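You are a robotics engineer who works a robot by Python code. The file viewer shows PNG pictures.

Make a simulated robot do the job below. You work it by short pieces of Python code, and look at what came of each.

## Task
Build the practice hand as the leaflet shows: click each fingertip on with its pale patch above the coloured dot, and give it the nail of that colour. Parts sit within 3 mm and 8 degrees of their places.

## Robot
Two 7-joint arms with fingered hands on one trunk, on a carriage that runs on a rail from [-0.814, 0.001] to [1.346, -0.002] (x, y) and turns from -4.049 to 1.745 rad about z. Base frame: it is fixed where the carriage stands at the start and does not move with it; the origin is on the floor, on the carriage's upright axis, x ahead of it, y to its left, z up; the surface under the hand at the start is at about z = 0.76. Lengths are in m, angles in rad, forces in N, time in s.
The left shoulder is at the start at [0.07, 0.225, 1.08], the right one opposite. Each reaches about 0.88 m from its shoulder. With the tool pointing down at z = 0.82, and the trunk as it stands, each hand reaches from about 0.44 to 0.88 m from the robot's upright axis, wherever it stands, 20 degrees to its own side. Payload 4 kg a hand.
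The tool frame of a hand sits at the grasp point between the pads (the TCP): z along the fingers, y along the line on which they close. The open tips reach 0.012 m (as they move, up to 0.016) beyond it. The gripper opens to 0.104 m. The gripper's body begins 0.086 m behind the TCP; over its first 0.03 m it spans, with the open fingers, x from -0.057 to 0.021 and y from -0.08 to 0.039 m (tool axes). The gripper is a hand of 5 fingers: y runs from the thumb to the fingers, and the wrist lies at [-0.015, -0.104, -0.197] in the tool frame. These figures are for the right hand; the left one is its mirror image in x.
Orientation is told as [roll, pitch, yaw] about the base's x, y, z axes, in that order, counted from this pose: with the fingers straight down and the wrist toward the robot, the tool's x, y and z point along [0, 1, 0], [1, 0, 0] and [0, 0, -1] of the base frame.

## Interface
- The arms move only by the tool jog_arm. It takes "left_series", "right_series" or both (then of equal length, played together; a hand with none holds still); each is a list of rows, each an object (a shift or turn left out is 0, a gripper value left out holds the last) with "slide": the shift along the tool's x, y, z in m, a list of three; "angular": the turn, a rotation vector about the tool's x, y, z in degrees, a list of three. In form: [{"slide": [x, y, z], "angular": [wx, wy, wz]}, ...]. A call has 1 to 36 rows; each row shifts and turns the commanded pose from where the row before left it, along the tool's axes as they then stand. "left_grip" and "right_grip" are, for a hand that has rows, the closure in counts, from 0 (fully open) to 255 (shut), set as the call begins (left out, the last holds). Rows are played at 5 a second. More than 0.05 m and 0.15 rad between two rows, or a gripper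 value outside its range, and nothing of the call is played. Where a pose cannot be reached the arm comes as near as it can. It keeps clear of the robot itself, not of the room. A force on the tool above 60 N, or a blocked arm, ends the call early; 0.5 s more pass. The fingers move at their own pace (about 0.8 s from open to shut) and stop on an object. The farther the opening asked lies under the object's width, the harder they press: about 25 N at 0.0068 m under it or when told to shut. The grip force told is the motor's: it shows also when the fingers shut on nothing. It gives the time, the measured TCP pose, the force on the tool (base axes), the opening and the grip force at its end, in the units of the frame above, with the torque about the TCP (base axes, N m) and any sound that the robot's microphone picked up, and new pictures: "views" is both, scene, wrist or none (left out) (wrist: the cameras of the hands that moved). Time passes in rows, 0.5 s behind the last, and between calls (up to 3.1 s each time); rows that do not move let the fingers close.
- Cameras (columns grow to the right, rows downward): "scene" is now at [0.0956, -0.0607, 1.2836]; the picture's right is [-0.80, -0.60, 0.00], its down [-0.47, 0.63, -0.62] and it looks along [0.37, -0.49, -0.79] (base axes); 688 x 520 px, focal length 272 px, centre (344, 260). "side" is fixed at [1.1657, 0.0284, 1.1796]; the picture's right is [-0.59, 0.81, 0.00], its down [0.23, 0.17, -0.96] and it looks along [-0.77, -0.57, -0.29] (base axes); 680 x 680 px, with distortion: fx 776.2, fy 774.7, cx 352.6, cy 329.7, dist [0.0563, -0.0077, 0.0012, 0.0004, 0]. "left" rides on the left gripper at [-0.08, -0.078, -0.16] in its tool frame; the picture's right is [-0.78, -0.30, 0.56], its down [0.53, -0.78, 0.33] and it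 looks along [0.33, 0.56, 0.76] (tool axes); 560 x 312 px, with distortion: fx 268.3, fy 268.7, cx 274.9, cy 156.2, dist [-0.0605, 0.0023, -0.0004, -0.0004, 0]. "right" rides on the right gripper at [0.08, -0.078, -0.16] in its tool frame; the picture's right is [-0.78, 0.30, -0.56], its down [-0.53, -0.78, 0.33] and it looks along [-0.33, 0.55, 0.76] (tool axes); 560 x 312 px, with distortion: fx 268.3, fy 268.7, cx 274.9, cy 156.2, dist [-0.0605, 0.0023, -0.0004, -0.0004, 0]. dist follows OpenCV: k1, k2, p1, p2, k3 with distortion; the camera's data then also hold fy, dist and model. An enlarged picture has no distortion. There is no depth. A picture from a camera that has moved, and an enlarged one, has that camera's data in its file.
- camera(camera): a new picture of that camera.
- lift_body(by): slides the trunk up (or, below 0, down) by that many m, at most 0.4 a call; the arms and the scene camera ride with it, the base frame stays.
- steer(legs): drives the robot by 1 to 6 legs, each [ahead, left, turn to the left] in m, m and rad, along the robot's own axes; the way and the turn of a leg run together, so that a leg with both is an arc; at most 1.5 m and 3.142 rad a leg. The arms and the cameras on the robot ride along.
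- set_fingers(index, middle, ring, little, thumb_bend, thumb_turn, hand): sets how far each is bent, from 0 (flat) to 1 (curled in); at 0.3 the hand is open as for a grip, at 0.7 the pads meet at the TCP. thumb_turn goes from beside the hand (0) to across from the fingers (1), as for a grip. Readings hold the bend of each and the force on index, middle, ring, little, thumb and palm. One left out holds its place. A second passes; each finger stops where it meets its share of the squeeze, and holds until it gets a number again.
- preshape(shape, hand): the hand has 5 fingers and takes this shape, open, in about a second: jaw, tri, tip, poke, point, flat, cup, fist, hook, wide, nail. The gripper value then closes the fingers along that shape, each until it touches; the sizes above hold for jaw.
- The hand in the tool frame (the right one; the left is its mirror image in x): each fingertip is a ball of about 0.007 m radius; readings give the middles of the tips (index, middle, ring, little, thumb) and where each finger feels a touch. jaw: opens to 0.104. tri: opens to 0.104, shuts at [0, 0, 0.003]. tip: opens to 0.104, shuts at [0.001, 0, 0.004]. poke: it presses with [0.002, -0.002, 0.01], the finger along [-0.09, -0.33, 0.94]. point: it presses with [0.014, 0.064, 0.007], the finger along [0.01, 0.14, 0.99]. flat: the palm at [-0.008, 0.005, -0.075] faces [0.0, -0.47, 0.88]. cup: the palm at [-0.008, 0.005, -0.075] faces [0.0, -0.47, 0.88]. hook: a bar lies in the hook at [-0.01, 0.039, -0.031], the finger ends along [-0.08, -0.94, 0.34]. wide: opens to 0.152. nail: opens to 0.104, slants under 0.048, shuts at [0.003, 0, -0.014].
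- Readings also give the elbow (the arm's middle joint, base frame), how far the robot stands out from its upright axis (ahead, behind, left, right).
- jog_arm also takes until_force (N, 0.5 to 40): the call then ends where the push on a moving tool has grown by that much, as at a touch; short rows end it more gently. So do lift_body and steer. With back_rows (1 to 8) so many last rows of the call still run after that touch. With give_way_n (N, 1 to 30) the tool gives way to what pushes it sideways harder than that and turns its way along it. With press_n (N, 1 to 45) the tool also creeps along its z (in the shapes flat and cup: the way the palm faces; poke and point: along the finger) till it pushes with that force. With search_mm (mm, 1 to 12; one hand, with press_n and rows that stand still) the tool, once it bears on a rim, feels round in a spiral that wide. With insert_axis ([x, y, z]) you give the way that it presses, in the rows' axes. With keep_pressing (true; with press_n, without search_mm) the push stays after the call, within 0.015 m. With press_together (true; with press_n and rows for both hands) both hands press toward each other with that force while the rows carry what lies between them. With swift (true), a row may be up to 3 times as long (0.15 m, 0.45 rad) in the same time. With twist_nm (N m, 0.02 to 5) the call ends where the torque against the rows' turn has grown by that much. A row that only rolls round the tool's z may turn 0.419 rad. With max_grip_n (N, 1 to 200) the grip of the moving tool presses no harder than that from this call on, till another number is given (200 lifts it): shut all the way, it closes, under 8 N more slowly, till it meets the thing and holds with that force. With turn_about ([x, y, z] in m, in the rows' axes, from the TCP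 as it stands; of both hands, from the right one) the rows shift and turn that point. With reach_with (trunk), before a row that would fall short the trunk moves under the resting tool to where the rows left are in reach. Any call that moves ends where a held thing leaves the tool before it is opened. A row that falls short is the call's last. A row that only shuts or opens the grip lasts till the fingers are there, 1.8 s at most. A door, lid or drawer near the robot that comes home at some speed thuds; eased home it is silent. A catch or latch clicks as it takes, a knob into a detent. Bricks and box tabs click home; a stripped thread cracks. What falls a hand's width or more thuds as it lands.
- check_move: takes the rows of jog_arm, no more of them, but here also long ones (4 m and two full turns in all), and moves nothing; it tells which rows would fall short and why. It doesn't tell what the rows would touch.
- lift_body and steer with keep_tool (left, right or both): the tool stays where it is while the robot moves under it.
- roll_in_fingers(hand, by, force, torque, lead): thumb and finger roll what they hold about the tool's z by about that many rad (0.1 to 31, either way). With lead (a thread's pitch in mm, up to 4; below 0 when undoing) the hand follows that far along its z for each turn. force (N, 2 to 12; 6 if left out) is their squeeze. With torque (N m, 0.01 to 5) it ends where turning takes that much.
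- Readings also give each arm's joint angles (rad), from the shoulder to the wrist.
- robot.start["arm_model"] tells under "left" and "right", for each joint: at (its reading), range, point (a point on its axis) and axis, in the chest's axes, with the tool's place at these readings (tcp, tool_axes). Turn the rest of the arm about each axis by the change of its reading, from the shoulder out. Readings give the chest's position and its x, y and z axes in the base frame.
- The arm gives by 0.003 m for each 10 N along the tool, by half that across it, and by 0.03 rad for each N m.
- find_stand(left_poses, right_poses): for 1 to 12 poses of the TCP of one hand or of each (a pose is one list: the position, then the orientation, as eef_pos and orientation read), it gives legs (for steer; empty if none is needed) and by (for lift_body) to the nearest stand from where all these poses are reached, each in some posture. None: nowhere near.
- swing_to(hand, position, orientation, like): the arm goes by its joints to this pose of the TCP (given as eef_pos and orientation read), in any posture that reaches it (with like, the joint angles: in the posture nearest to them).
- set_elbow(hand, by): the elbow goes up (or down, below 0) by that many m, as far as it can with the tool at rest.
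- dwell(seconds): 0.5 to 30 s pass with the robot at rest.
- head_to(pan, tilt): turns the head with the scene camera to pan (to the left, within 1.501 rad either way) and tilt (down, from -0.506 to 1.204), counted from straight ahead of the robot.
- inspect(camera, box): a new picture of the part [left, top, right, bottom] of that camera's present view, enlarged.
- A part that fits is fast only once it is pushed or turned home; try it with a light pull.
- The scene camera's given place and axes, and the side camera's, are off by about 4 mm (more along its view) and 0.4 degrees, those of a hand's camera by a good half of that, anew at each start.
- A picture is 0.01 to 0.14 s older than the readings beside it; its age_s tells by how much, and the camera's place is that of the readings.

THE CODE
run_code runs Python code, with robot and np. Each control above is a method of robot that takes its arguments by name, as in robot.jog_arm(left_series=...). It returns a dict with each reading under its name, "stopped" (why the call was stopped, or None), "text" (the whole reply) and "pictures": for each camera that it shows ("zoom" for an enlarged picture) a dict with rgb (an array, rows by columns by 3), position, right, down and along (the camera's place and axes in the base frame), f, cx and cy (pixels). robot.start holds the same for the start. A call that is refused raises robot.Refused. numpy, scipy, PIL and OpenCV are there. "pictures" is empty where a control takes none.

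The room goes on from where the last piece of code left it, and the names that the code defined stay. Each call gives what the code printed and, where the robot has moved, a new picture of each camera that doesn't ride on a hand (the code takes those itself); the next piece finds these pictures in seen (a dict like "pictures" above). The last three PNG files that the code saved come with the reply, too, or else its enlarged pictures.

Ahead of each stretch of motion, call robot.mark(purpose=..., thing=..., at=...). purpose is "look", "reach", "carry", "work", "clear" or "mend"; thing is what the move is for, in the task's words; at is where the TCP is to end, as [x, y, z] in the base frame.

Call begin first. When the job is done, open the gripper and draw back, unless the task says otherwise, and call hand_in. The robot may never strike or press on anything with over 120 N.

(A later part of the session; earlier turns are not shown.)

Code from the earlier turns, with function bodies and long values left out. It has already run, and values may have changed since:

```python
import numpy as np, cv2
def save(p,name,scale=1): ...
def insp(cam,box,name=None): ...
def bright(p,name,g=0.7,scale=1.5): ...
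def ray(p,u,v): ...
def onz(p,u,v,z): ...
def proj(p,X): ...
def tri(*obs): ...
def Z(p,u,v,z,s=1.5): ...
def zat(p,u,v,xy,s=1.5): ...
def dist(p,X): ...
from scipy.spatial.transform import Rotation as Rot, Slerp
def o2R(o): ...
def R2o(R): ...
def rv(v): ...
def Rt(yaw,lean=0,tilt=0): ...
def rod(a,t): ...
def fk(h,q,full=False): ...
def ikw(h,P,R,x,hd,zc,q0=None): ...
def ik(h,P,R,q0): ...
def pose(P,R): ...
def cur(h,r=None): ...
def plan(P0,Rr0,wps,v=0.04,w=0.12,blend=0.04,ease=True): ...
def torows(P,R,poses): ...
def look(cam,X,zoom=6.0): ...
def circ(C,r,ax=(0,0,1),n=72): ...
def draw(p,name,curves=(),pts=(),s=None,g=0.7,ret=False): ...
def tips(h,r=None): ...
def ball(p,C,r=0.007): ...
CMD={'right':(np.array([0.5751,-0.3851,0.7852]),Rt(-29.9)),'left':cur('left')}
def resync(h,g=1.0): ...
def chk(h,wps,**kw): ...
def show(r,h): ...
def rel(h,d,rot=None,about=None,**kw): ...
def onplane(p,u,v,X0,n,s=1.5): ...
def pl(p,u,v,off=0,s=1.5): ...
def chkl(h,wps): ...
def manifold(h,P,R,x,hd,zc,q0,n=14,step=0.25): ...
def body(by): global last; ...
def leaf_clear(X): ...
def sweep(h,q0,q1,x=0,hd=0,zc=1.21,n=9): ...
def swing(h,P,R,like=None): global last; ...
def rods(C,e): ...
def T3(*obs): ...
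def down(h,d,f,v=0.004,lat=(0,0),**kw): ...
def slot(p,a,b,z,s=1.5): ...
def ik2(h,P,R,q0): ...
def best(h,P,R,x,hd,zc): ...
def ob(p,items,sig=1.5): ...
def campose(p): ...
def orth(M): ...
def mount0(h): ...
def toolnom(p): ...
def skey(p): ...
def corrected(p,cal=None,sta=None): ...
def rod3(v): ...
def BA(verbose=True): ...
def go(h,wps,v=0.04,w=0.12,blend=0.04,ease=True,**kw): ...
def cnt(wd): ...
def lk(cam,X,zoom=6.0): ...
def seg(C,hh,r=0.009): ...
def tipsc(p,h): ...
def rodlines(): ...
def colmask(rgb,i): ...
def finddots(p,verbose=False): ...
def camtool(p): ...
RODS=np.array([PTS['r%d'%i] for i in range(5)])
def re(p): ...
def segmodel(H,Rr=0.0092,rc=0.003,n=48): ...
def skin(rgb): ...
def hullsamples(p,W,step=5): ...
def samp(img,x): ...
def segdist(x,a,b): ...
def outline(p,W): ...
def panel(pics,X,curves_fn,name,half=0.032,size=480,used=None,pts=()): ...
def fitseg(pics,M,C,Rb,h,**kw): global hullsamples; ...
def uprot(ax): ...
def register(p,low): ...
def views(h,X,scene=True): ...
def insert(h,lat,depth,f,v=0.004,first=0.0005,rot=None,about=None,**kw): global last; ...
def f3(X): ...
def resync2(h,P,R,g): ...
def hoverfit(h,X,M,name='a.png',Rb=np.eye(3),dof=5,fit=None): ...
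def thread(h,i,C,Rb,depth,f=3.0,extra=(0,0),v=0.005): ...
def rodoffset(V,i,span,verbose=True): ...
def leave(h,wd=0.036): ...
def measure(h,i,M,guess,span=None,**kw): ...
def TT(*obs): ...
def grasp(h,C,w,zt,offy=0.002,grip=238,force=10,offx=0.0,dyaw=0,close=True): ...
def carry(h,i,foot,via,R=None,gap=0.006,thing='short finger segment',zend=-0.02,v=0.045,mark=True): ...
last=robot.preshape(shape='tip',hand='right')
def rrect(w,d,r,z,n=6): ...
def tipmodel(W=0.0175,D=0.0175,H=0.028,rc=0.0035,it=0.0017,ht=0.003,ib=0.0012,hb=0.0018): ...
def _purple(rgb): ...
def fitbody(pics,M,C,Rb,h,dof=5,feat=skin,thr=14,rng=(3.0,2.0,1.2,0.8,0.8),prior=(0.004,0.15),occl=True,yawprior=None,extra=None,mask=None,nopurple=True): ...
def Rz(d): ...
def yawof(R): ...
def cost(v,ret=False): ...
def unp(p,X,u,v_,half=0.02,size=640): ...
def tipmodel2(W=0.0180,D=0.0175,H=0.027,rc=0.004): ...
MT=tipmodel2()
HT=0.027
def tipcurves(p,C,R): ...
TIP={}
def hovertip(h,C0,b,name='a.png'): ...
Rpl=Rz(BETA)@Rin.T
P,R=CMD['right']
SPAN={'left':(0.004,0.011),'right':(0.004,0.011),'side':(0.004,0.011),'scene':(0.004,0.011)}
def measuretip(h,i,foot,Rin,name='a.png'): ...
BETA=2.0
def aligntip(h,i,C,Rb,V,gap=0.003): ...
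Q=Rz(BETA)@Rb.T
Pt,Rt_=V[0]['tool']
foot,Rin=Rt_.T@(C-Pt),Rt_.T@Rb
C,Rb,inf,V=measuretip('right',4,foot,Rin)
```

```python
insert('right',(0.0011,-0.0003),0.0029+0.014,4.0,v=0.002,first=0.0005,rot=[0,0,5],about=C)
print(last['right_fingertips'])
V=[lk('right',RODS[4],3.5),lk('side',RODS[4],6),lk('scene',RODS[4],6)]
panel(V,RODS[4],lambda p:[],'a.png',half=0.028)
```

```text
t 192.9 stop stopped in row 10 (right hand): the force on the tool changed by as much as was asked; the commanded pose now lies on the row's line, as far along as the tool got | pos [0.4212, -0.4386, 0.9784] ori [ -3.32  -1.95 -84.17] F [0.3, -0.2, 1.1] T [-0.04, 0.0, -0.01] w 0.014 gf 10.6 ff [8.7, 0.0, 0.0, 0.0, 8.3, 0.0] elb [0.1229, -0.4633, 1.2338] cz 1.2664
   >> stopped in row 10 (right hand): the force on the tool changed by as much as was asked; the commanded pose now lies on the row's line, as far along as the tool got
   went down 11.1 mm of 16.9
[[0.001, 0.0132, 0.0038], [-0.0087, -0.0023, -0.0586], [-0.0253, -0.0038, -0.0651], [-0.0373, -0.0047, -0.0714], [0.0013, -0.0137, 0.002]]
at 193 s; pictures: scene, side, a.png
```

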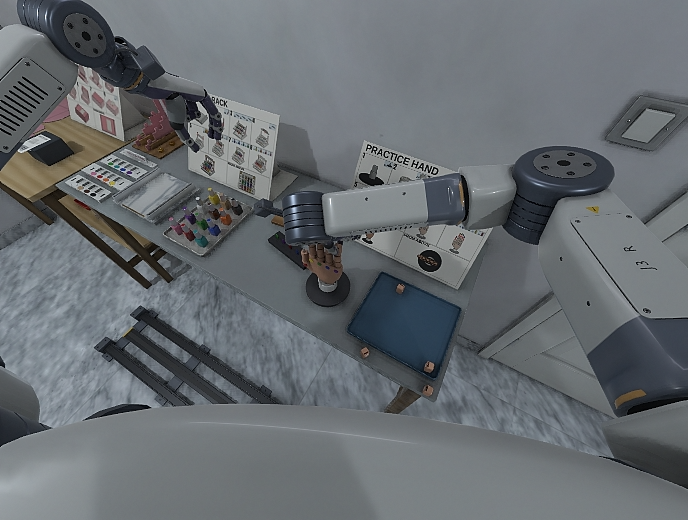

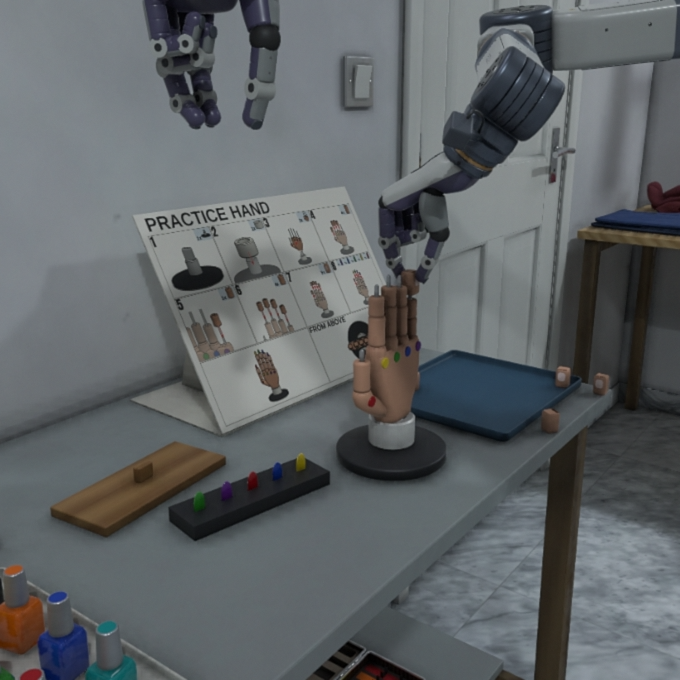

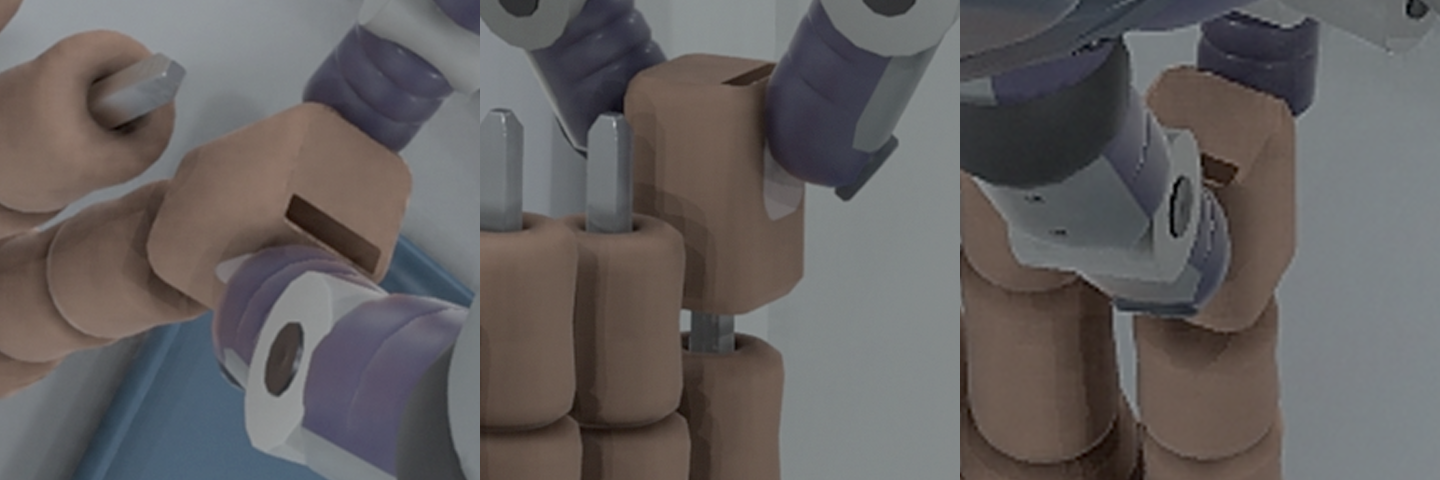

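```python
robot.mark(purpose='work',thing='fingertip',at=[0.421,-0.438,0.973])
down('right',0.012,14,v=0.0012)
print(last['text'][-420:] if 'sound' in last['text'] else 'no sound line'); print(last['right_fingertips'])
V=[lk('right',RODS[4],3.5),lk('side',RODS[4],6),lk('scene',RODS[4],6)]
panel(V,RODS[4],lambda p:[],'a.png',half=0.028)
```

```text
t 195.3 stop None | pos [0.419, -0.4377, 0.9709] ori [ -3.21  -2.18 -84.22] F [-0.2, 0.7, 10.5] T [-0.04, 0.0, -0.01] w 0.0163 gf 10.4 ff [10.5, 0.1, 0.0, 0.0, 10.6, 0.0] elb [0.1245, -0.4628, 1.2285] cz 1.2666
   >> heard: snap
   meas-cmd mm [-1.2 -0.1  4.9] deg [-0.13 -0.13 -0.08]
no sound line
[[0.0009, 0.0124, 0.0029], [-0.0087, -0.0023, -0.0586], [-0.0253, -0.0038, -0.0651], [-0.0373, -0.0047, -0.0714], [-0.0013, -0.0137, 0.002]]
at 195 s; pictures: scene, side, a.png
```

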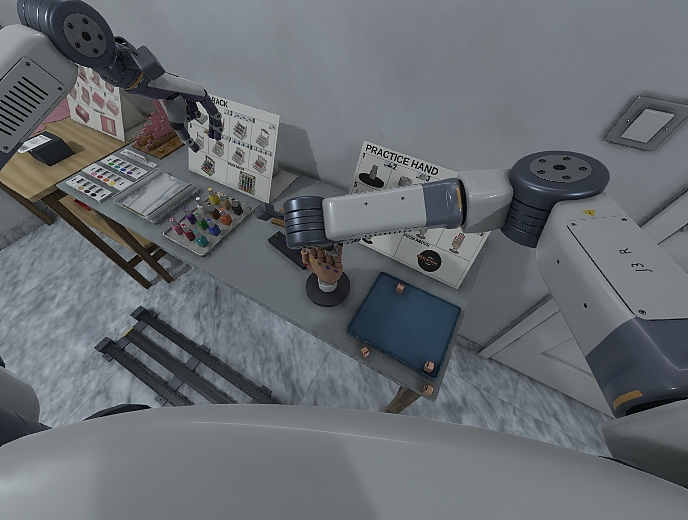

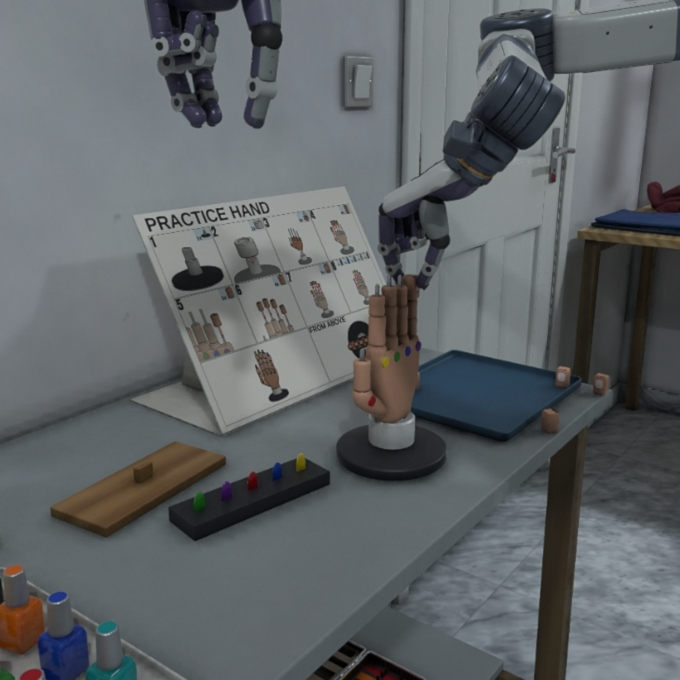

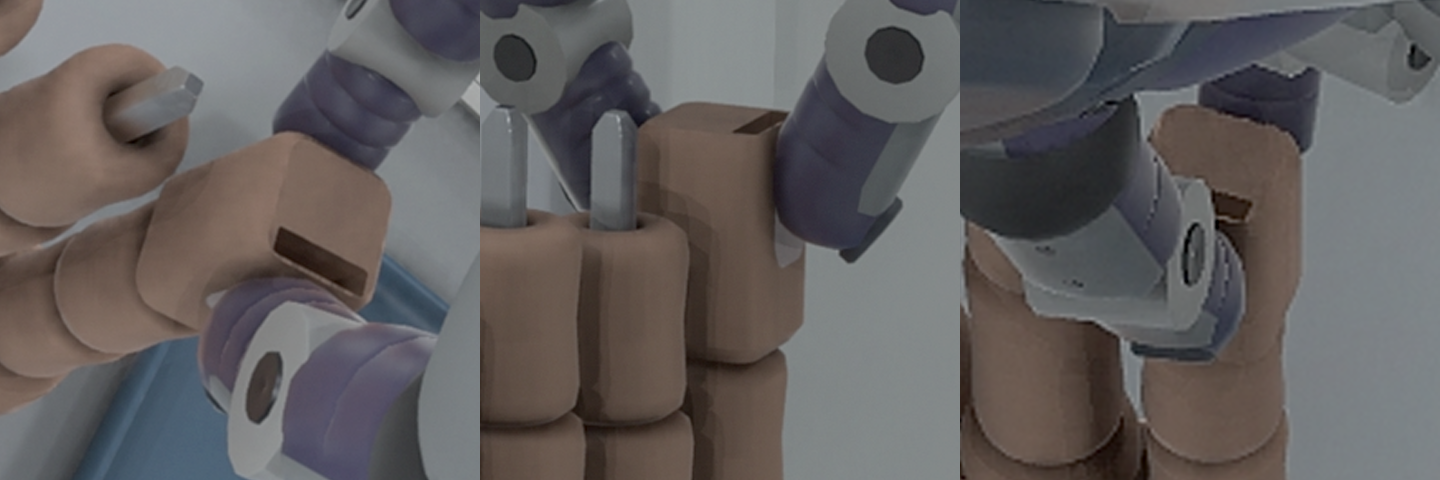

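```python
h='right'
robot.mark(purpose='work',thing='fingertip',at=[0.419,-0.438,0.972])
rel(h,[0,0,0.0056],v=0.002,ease=False,still=2)
V=views(h,RODS[4]+[0,0,0.003])
C,Rb,inf=fitbody(V,MT,np.r_[RODS[4][:2],0.9468],Rz(BETA),h,dof=6,rng=(3.5,2.5,1.5,1.0,0.8,0.8))
print(np.round(C,4),np.round(np.degrees(Rot.from_matrix(Rb).as_rotvec()),1),inf['n'],inf['med'])
panel(V,C+[0,0,0.008],lambda p:tipcurves(p,C,Rb),'a.png',used=inf['used'],half=0.028)
```

```text
t 196.4 stop None | pos [0.4198, -0.4387, 0.9723] ori [ -3.27  -1.95 -84.11] F [-0.17, 0.51, 1.94] T [0.02, -0.03, -0.01] w 0.0153 gf 9.8 ff [8.6, 0.1, 0.0, 0.0, 8.7, 0.1] elb [0.1219, -0.4632, 1.2319] cz 1.2669
   meas-cmd mm [-0.4 -1.1  0.7] deg [ 0.09 -0.05  0.03]
  reg right [0, 1, 2, 3] [ 1.6  1.6  0.1  0.5 -0.5  1.2] res 0.21
  reg scene [0, 2, 3, 4] [ 0.   0.2  0.1  0.6 -0.2  0.9] res 0.07
[ 0.4222 -0.4363  0.9468] [-0.9 -0.9  9.4] [60, 50, 54] 0.0953974622785048
at 196 s; pictures: scene, side, a.png
```

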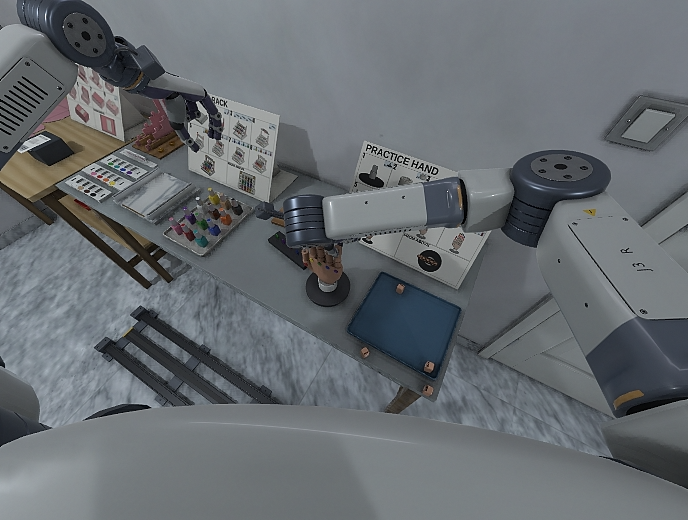

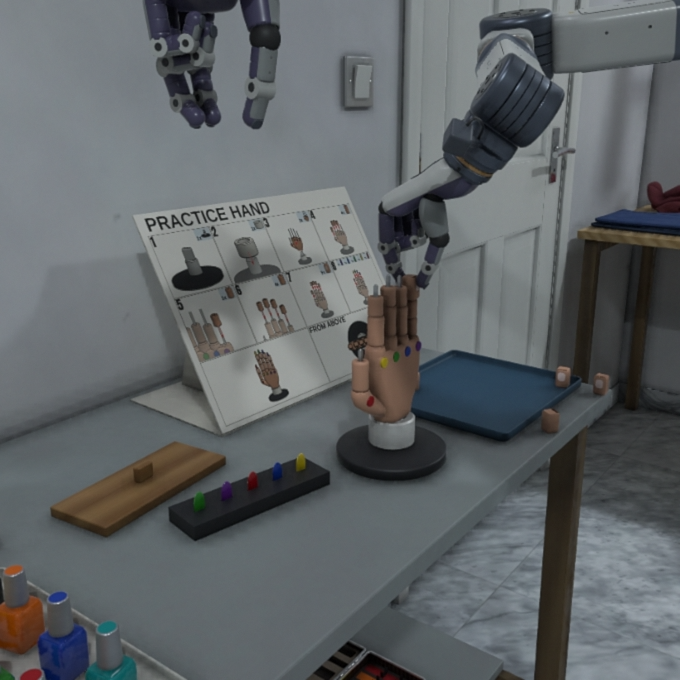

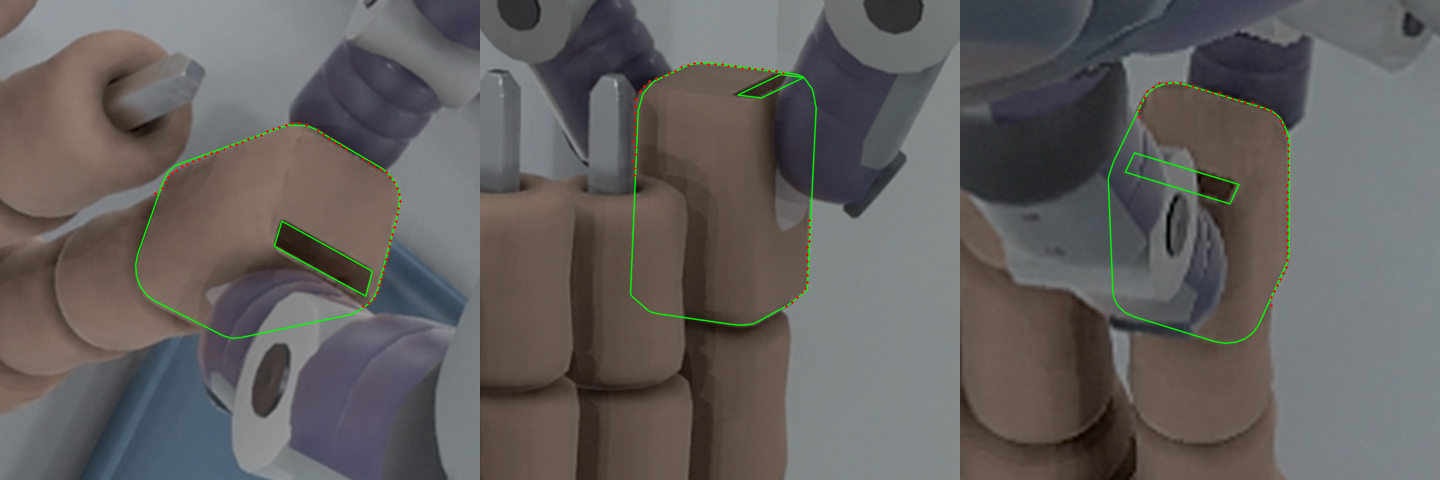

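```python
robot.mark(purpose='work',thing='fingertip',at=[0.42,-0.4385,0.973])
rel(h,[0,0,0.0012],rot=[0,0,-7.0],about=C+[0,0,0.02],v=0.002,w=0.04,ease=False,still=2)
V=views(h,RODS[4]+[0,0,0.003])
C,Rb,inf=fitbody(V,MT,np.r_[RODS[4][:2],0.9468],Rz(BETA+3),h,dof=6,rng=(3.5,2.5,1.5,1.0,0.8,0.8))
print(np.round(C,4),np.round(np.degrees(Rot.from_matrix(Rb).as_rotvec()),1),inf['n'],inf['med'])
panel(V,C+[0,0,0.008],lambda p:tipcurves(p,C,Rb),'a.png',used=inf['used'],half=0.028)
```

```text
t 197.7 stop None | pos [0.4212, -0.4368, 0.9726] ori [ -3.15  -2.12 -90.93] F [0.21, 0.49, 0.17] T [0.04, 0.02, 0.04] w 0.0148 gf 10.1 ff [8.5, 0.0, 0.0, 0.1, 9.0, 0.0] elb [0.1352, -0.4606, 1.2212] cz 1.2669
   meas-cmd mm [ 1.2  0.6 -0.2] deg [-0.09 -0.18  0.22]
  reg right [0, 2, 3] [-0.3  1.6  0.2  0.3  0.2  0.4] res 0.22
  reg scene [0, 1, 2, 3, 4] [ 0.3  0.3 -0.1  0.6 -0.1  0.8] res 0.14
[ 0.4221 -0.4365  0.947 ] [-0.9 -1.3  0.2] [53, 49, 56] 0.09103568951722472
at 198 s; pictures: scene, side, a.png
```

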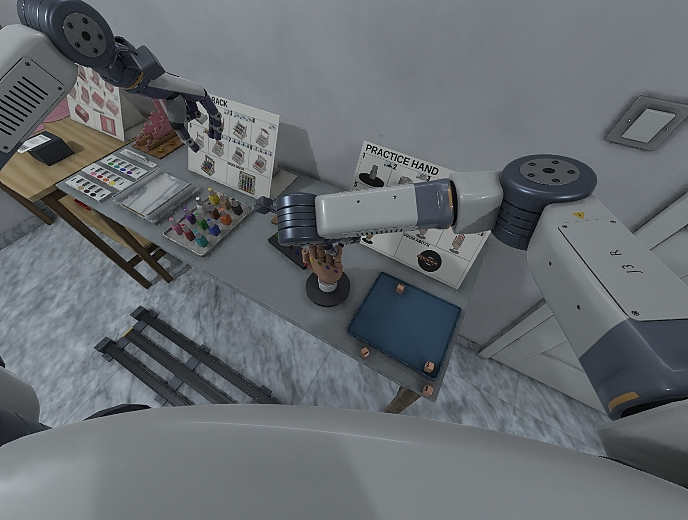

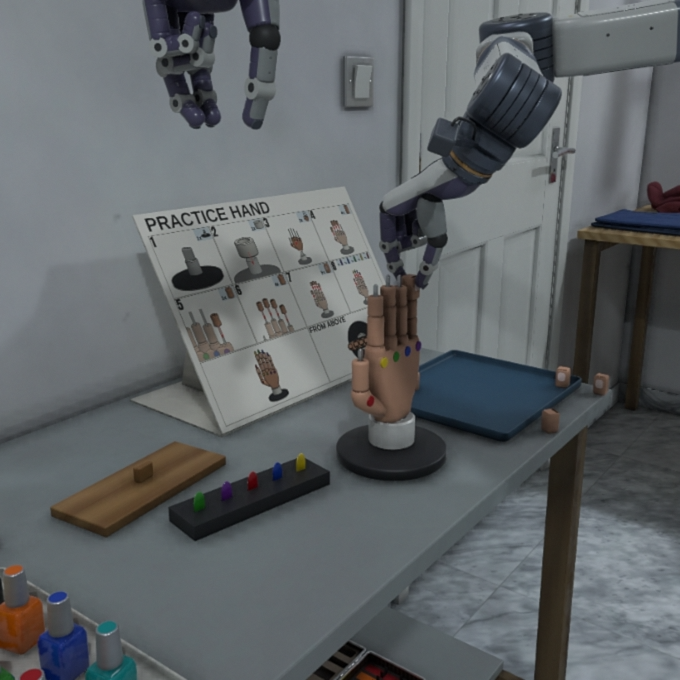

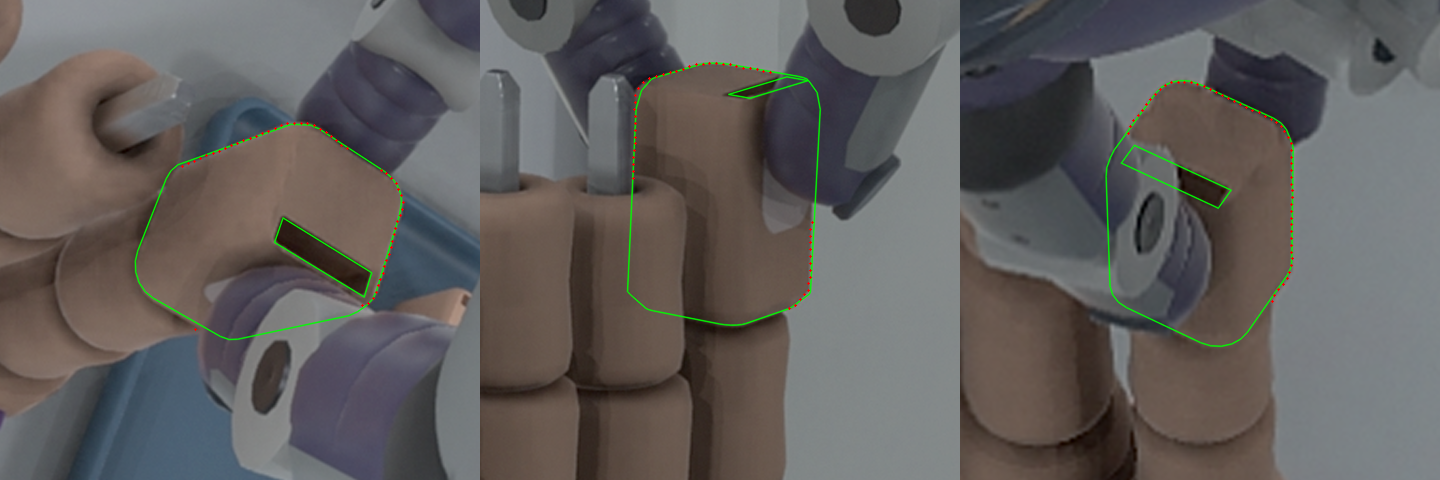

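```python
rel(h,[0,0,0.0016],rot=[0,0,1.2],about=C+[0,0,0.02],v=0.002,w=0.04,ease=False,still=3)
V=views(h,RODS[4]+[0,0,0.003])
C,Rb,inf=fitbody(V,MT,np.r_[RODS[4][:2],0.9468],Rz(BETA),h,dof=6,rng=(3.5,2.5,1.5,1.0,0.8,0.8))
print(np.round(C,4),np.round(np.degrees(Rot.from_matrix(Rb).as_rotvec()),1),inf['n'],inf['med'])
panel(V,C+[0,0,0.008],lambda p:tipcurves(p,C,Rb),'a.png',used=inf['used'],half=0.028)
```

```text
t 198.7 stop None | pos [0.419, -0.4383, 0.9725] ori [ -3.09  -2.23 -89.9 ] F [0.88, 0.32, -2.93] T [-0.01, -0.02, 0.01] w 0.015 gf 9.3 ff [8.1, 0.0, 0.1, 0.0, 8.4, 0.0] elb [0.1304, -0.4602, 1.2244] cz 1.2669
   meas-cmd mm [-1.1 -0.9 -1.9] deg [-0.2  -0.23  0.05]
  reg right [0, 1, 2, 3] [ 0.6  2.4 -0.   0.2 -1.2  0.1] res 0.18
  reg scene [0, 2, 3, 4] [ 0.1  0.5 -0.2  0.9 -0.9 -0.7] res 0.28
[ 0.4224 -0.4372  0.9471] [-2.7 -1.3  0.5] [50, 48, 55] 0.08711358249027827
at 199 s; pictures: scene, side, a.png
```

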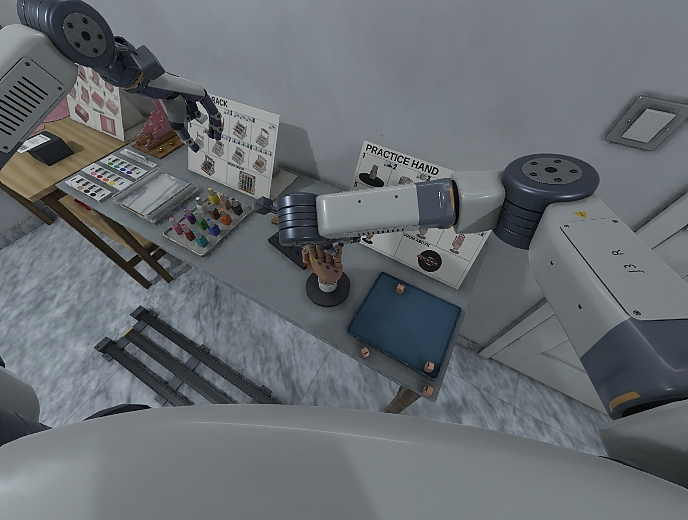

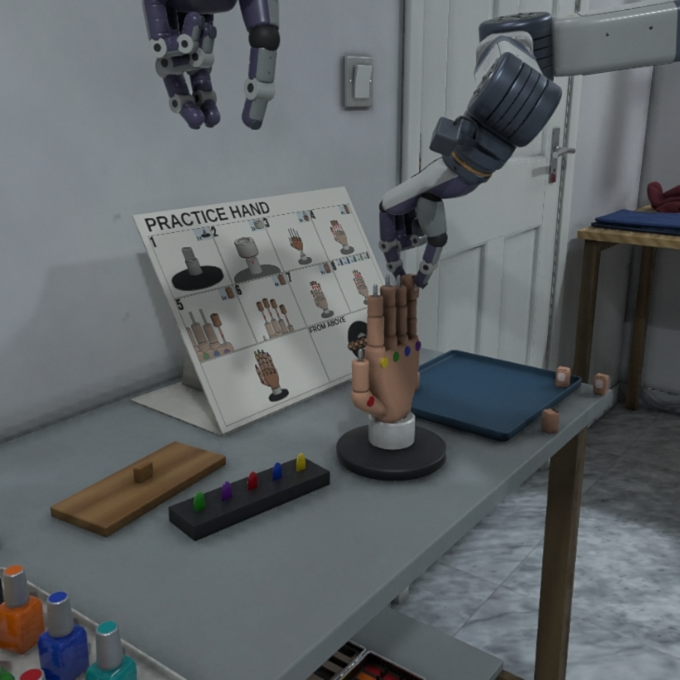

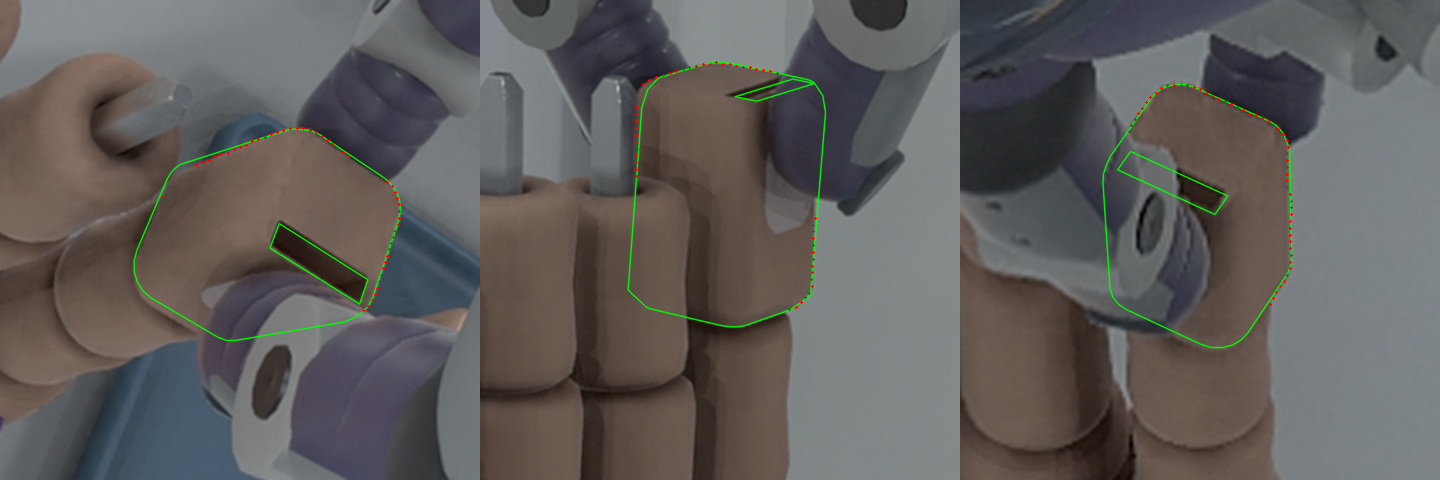

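```python
robot.mark(purpose='clear',thing='fingertip',at=[0.42,-0.438,1.02])
go(h,[(CMD[h][0]-[0,0,0.0016],CMD[h][1])],v=0.002,ease=False,gain=0,quiet=True)
leave(h,0.033)
P,R=CMD[h]
C0,b=np.array(TIP['t2'][0] if 't2' in TIP else TIP[2][0]),(TIP['t2'][1] if 't2' in TIP else TIP[2][1]); print(TIP)
wps=[(np.r_[P[:2],1.035],R),((0.34,-0.47,1.03),Rt(-45)),((0.275,-0.52,0.90),Rt(60)),(np.r_[C0[:2],0.824],Rt(b-90))]
chk(h,wps,v=0.045,w=0.14)
```

```text
{'t3': (array([ 0.2746, -0.3143,  0.7594]), np.float64(57.37988184259191)), 't4': (array([ 0.122 , -0.3597,  0.7632]), np.float64(-83.39119420565187)), 't5': (array([ 0.1063, -0.3084,  0.7594]), np.float64(-89.11068467989128)), 't1': (array([ 0.3293, -0.4954,  0.7634]), np.float64(108.31967802844156)), 't2': (array([ 0.2678, -0.5273,  0.7634]), np.float64(171.74241656889973))}
25 rows: every row is in reach
at 201 s; pictures: scene, side
```

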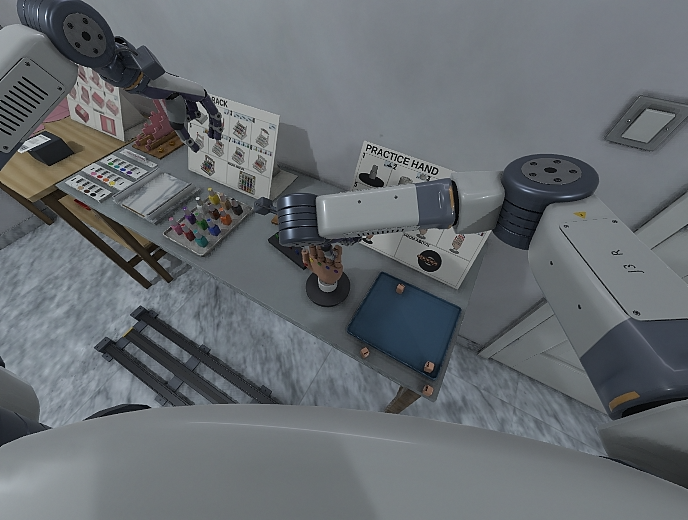

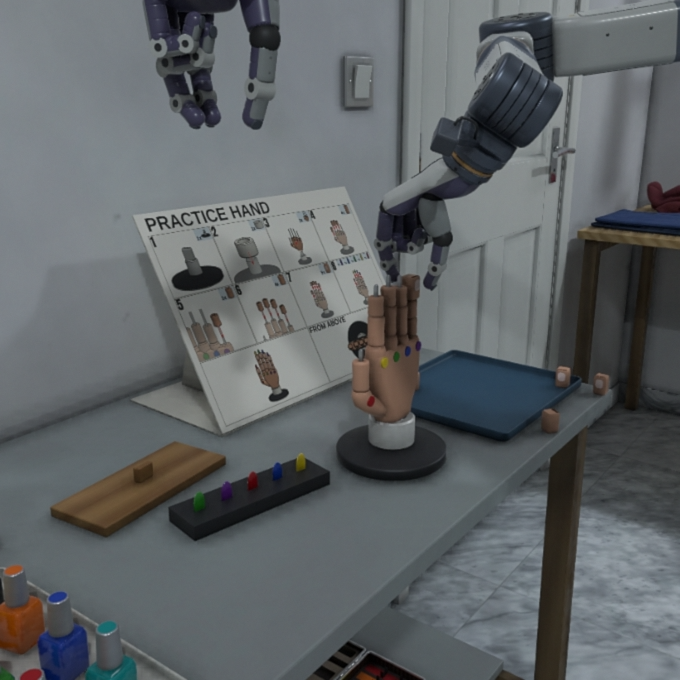

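```python
V=views(h,RODS[4]+[0,0,0.003])
C,Rb,inf=fitbody(V,MT,np.r_[RODS[4][:2],0.9468],Rz(BETA),h,dof=6,rng=(3.5,2.5,1.5,1.0,0.8,0.8))
print(np.round(C,4),np.round(np.degrees(Rot.from_matrix(Rb).as_rotvec()),1),inf['n'],inf['med'])
panel(V,C+[0,0,0.008],lambda p:tipcurves(p,C,Rb),'b.png',used=inf['used'],half=0.028)
robot.mark(purpose='reach',thing='fingertip',at=f3(np.r_[C0[:2],0.7894]))
go(h,wps,v=0.045,w=0.14,still=1)
C,b,w=hovertip(h,C0,b)
```

```text
reg right [0, 1, 2, 3] [ 1.6  2.5  0.4  0.3 -1.3 -0. ] res 0.17
  reg scene [0, 1, 2, 3, 4] [ 0.3  0.4 -0.3  0.6 -1.1 -0.7] res 0.14
[ 0.422  -0.4361  0.947 ] [-0.4 -0.6 -0.9] [83, 63, 68] 0.07692708623410359
t 206.2 stop None | pos [0.2682, -0.528, 0.825] ori [-0.23 -0.06 81.93] F [0.4, -0.2, -0.2] T [0.06, 0.02, -0.02] w 0.035 gf 0.1 ff [0.1, 0.0, 0.0, 0.0, 0.1, 0.0] elb [0.0179, -0.4712, 1.1497] cz 1.2638
   meas-cmd mm [ 0.4 -0.7  1. ] deg [ 0.02 -0.23  0.19]
  seen minus known mm [-0.2 -1.   1.4] yaw 172.2 was 171.7 tool yaw+90 171.9 [109] 0.06 tool [ 0.2681 -0.5278  0.8243]
at 206 s; pictures: scene, side, b.png, a.png
```

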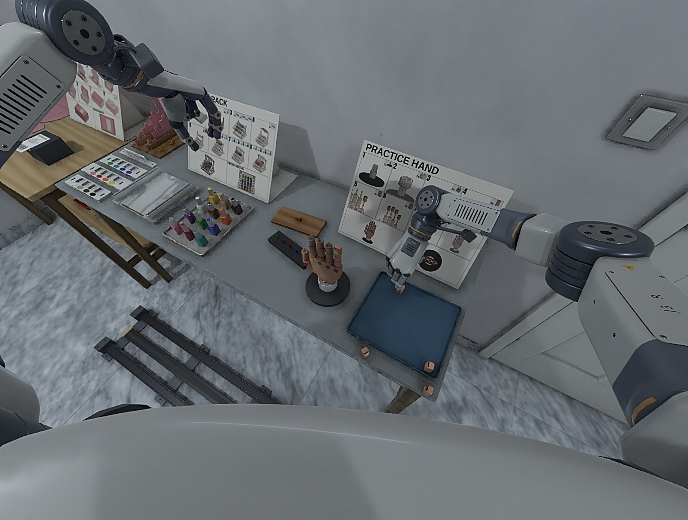

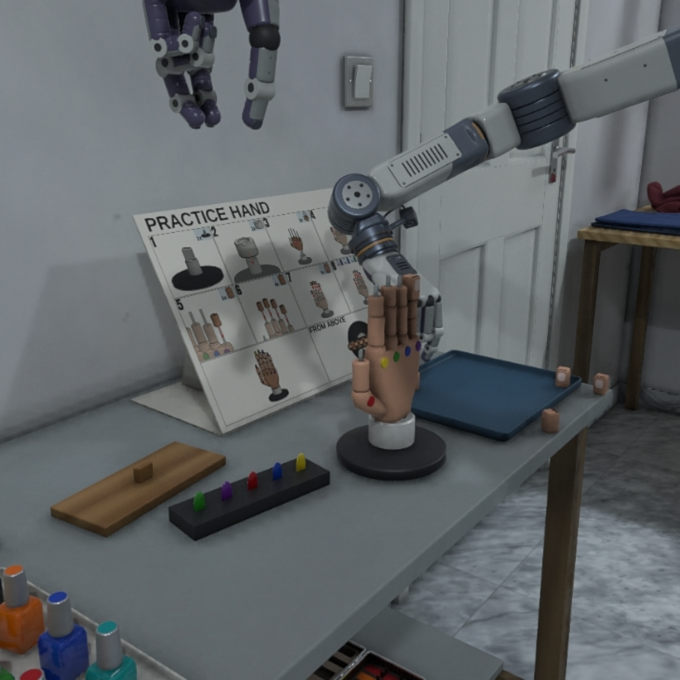

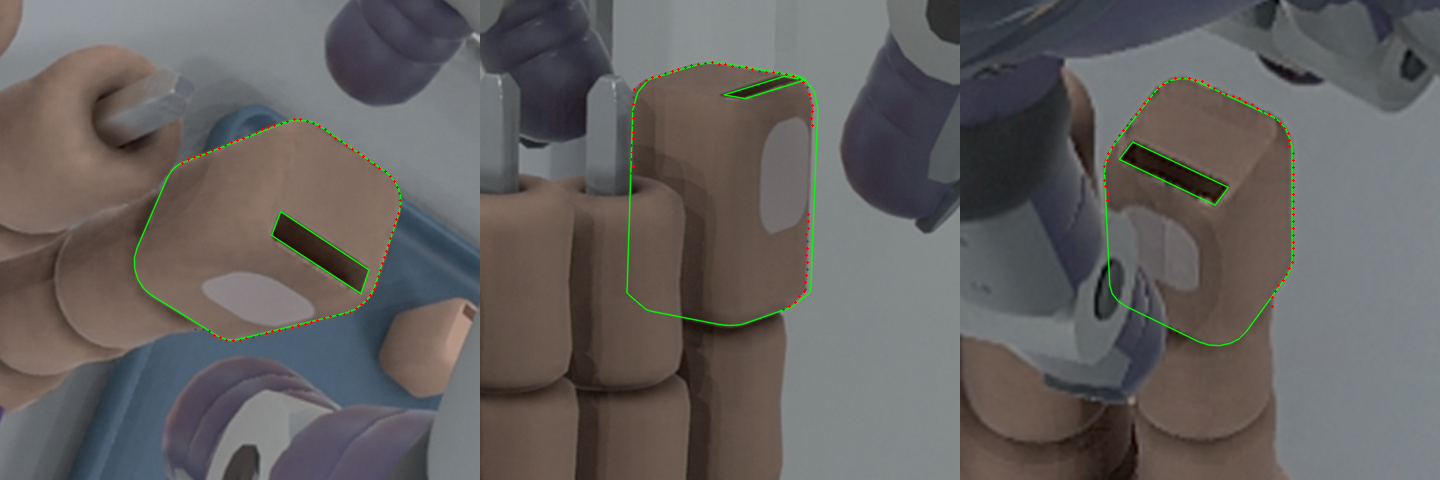

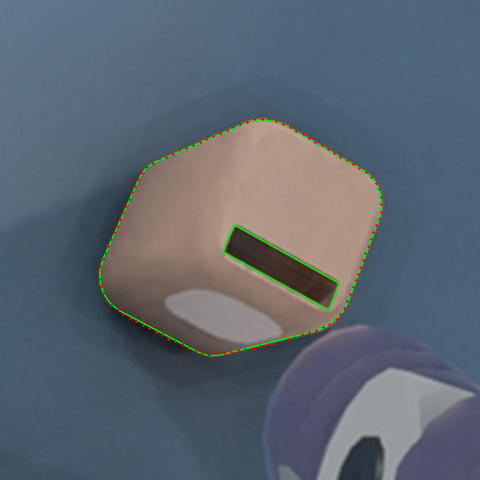

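```python
grasp(h,C,w,0.7894,offy=-0.0008,grip=231,force=10,offx=0.0,dyaw=b-171.9)
w2=lk(h,C+[0,0,HT/2],3.5); Pt,Rt_=w2['tool']
C2,Rb2,inf=fitbody([w2],MT,C,Rz(b),h,dof=6,prior=(np.array([0.003,0.003,0.001]),0.02),rng=(3,2,1.2,0.8,0.8))
foot=Rt_.T@(C2-Pt); Rin=Rt_.T@Rb2
print(np.round(foot*1000,1),yawof(Rb2),inf['n'],inf['med'])
panel([w2],C2+[0,0,HT/2],lambda p:tipcurves(p,C2,Rb2),'a.png',used=inf['used'],half=0.025)
```

```text
t 208.5 stop None | pos [0.2672, -0.5261, 0.7902] ori [-0.34  0.06 82.28] F [0.14, 0.03, -0.3] T [0.0, 0.02, -0.03] w 0.0159 gf 10.6 ff [7.6, 0.0, 0.0, 0.0, 7.6, 0.1] elb [0.0334, -0.4667, 1.1318] cz 1.2654
   meas-cmd mm [-0.9  1.   0.8] deg [-0.11 -0.13  0.13]
  touch [[0.0008, 0.0085, 0.003], None, None, None, [0.0, -0.0095, 0.0028]]
[-0.2 -0.3 25.2] 173.72576701097705 [74] 0.10696255830577951
at 209 s; pictures: scene, side, a.png
```

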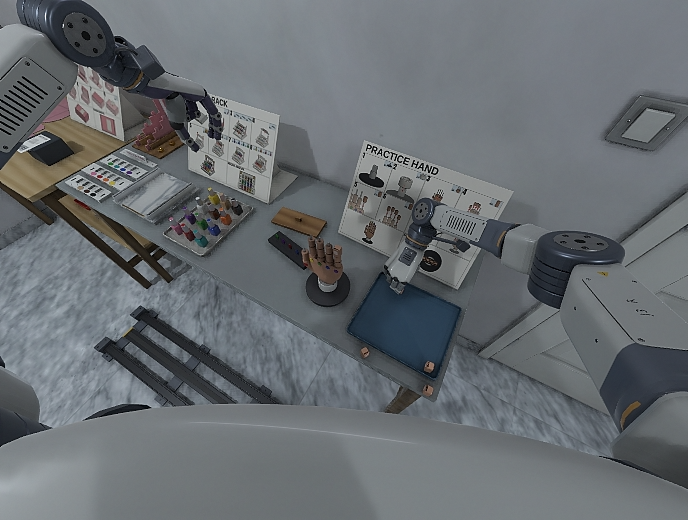

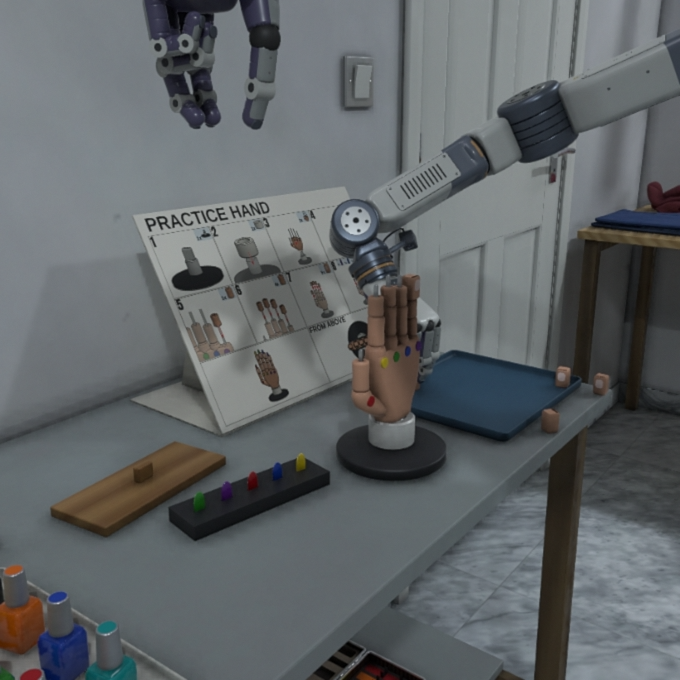

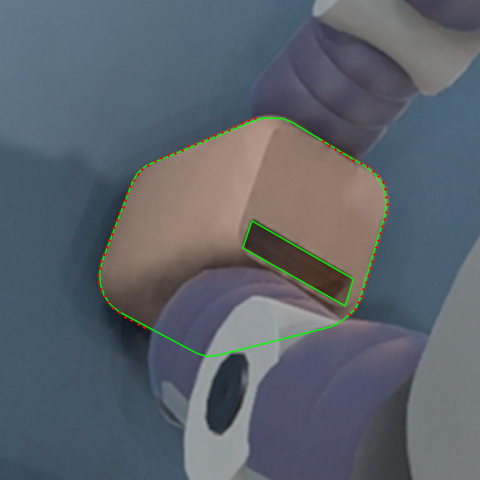

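```python
i=3; P,R=CMD[h]; foot=np.array([0.0005,-0.0005,0.026])
carry(h,i,foot,[(np.r_[P[:2],0.83],R),((0.29,-0.505,0.95),Rt(10)),((0.375,-0.452,1.04),Rt(-70))],R=Rt(-89),gap=0.005,thing='fingertip',zend=0.0137)
C,Rb,inf,V=measuretip(h,i,foot,Rt(-89).T@Rz(1.5))
```

```text
t 214.0 stop None | pos [0.4464, -0.435, 1.0091] ori [ -0.29   0.11 -88.87] F [0.0, 0.8, -0.7] T [0.01, -0.01, -0.03] w 0.0159 gf 10.4 ff [8.3, 0.0, 0.1, 0.0, 8.3, 0.0] elb [0.1418, -0.4554, 1.255] cz 1.2654
   meas-cmd mm [ 0.9  1.1 -0.9] deg [0.11 0.29 0.13]
  reg right [1, 2] [ 0.4  0.5 -0.7  0.2 -0.1  0.1] res 0.23
  reg scene [0, 1, 2, 3, 4] [ 0.4  0.3 -0.3  0.6 -1.1 -0.6] res 0.13
   rod 3 right off mm -2.20 q 1.8
   rod 3 side off mm -0.50 q 12.3
   rod 3 scene off mm -0.15 q 3.5
  foot-rod mm [0.16 1.22 4.07] rot deg [ 1.  -1.  -1.5] [60, 88, 56] 0.1 in tool [ 0.6 -0.5 24.8] sd [ 0.1  0.1  0.1 10.2  9.3 23. ] rod shift [ 0.39 -0.33  0.  ]
at 214 s; pictures: scene, side, a.png
```

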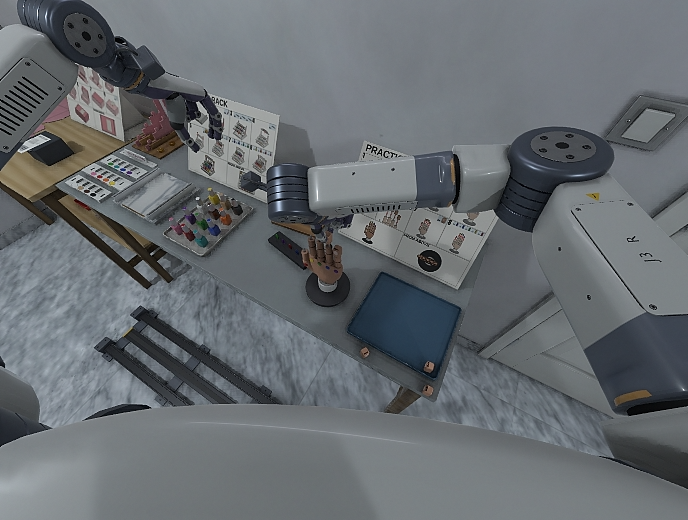

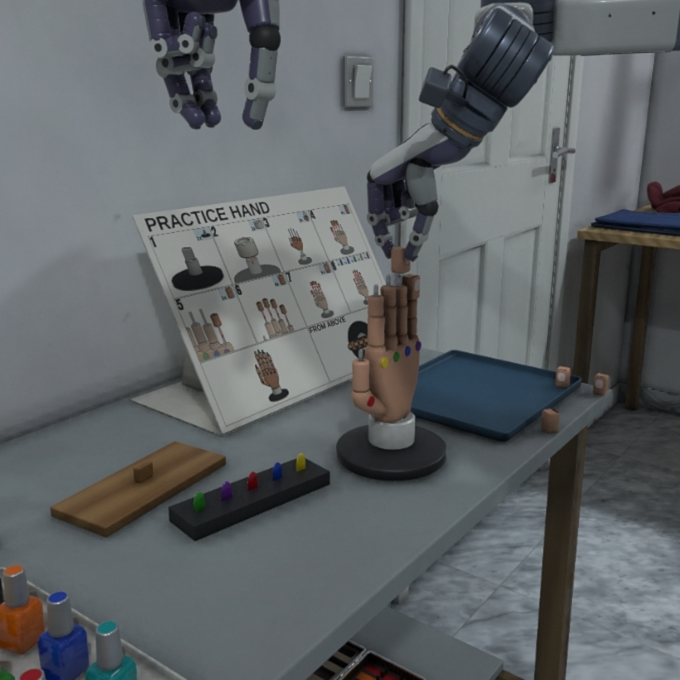

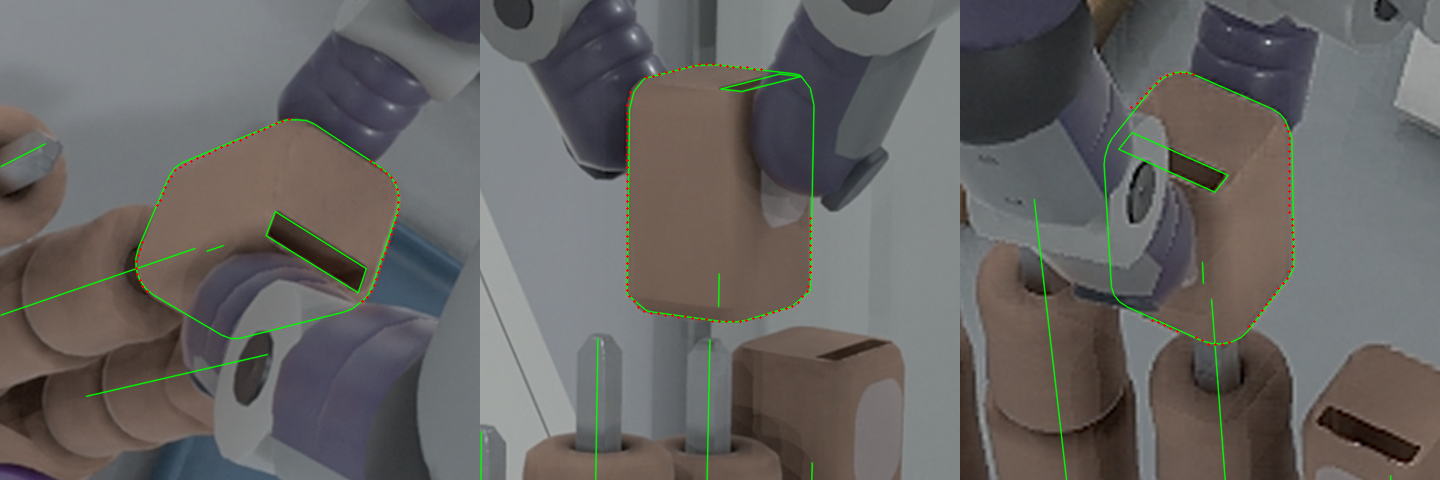

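```python
d=RODS[i]-C
insert(h,d[:2],0.0165,4,v=0.003,first=0.0015,rot=[0,0,2.0],about=C)
def tipnow(h,i,z=None,name='a.png',yaw=None):
    V=views(h,RODS[i]+[0,0,0.003]); Pt,Rt_=V[0]['tool']
    C,Rb,inf=fitbody(V,MT,np.r_[RODS[i][:2],(Pt[2]-0.0252) if z is None else z],Rz(BETA if yaw is None else yaw),h,dof=6,rng=(3.5,2.5,1.5,1.0,0.8,0.8))
    print('  tip foot - seat mm',np.round((C-np.r_[RODS[i][:2],SEAT[i]])*1000,1),'rot',np.round(np.degrees(Rot.from_matrix(Rb).as_rotvec()),1),inf['n'],round(inf['med'],2),'in tool',np.round(Rt_.T@(C-Pt)*1000,1))
    panel(V,C+[0,0,0.008],lambda p:tipcurves(p,C,Rb),name,used=inf['used'],half=0.028); return C,Rb,V
SEAT=[0.8993,0.9651,0.9714,0.9667,0.9468]
C,Rb,V=tipnow(h,i)
```

```text
t 216.1 stop stopped in row 7 (right hand): the force on the tool changed by as much as was asked; the commanded pose now lies on the row's line, as far along as the tool got | pos [0.4444, -0.4365, 0.9958] ori [ -0.29   0.   -87.03] F [-0.4, -0.3, -0.5] T [-0.01, -0.04, 0.01] w 0.0159 gf 10.1 ff [8.5, 0.0, 0.1, 0.1, 8.4, 0.0] elb [0.1362, -0.461, 1.2505] cz 1.2651
   >> stopped in row 7 (right hand): the force on the tool changed by as much as was asked; the commanded pose now lies on the row's line, as far along as the tool got
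   went down 13.3 mm of 16.5
  reg right [1, 2] [ 1.3  0.9 -0.6  0.2 -0.3  0.1] res 0.13
  reg scene [0, 1, 2, 3, 4] [ 0.4  0.3 -0.4  0.6 -1.  -0.7] res 0.14
  tip foot - seat mm [0.3 0.  4.3] rot [ 1.8 -0.1  0.3] [46, 70, 40] 0.09 in tool [ 0.3 -0.8 24.3]
at 216 s; pictures: scene, side, a.png
```

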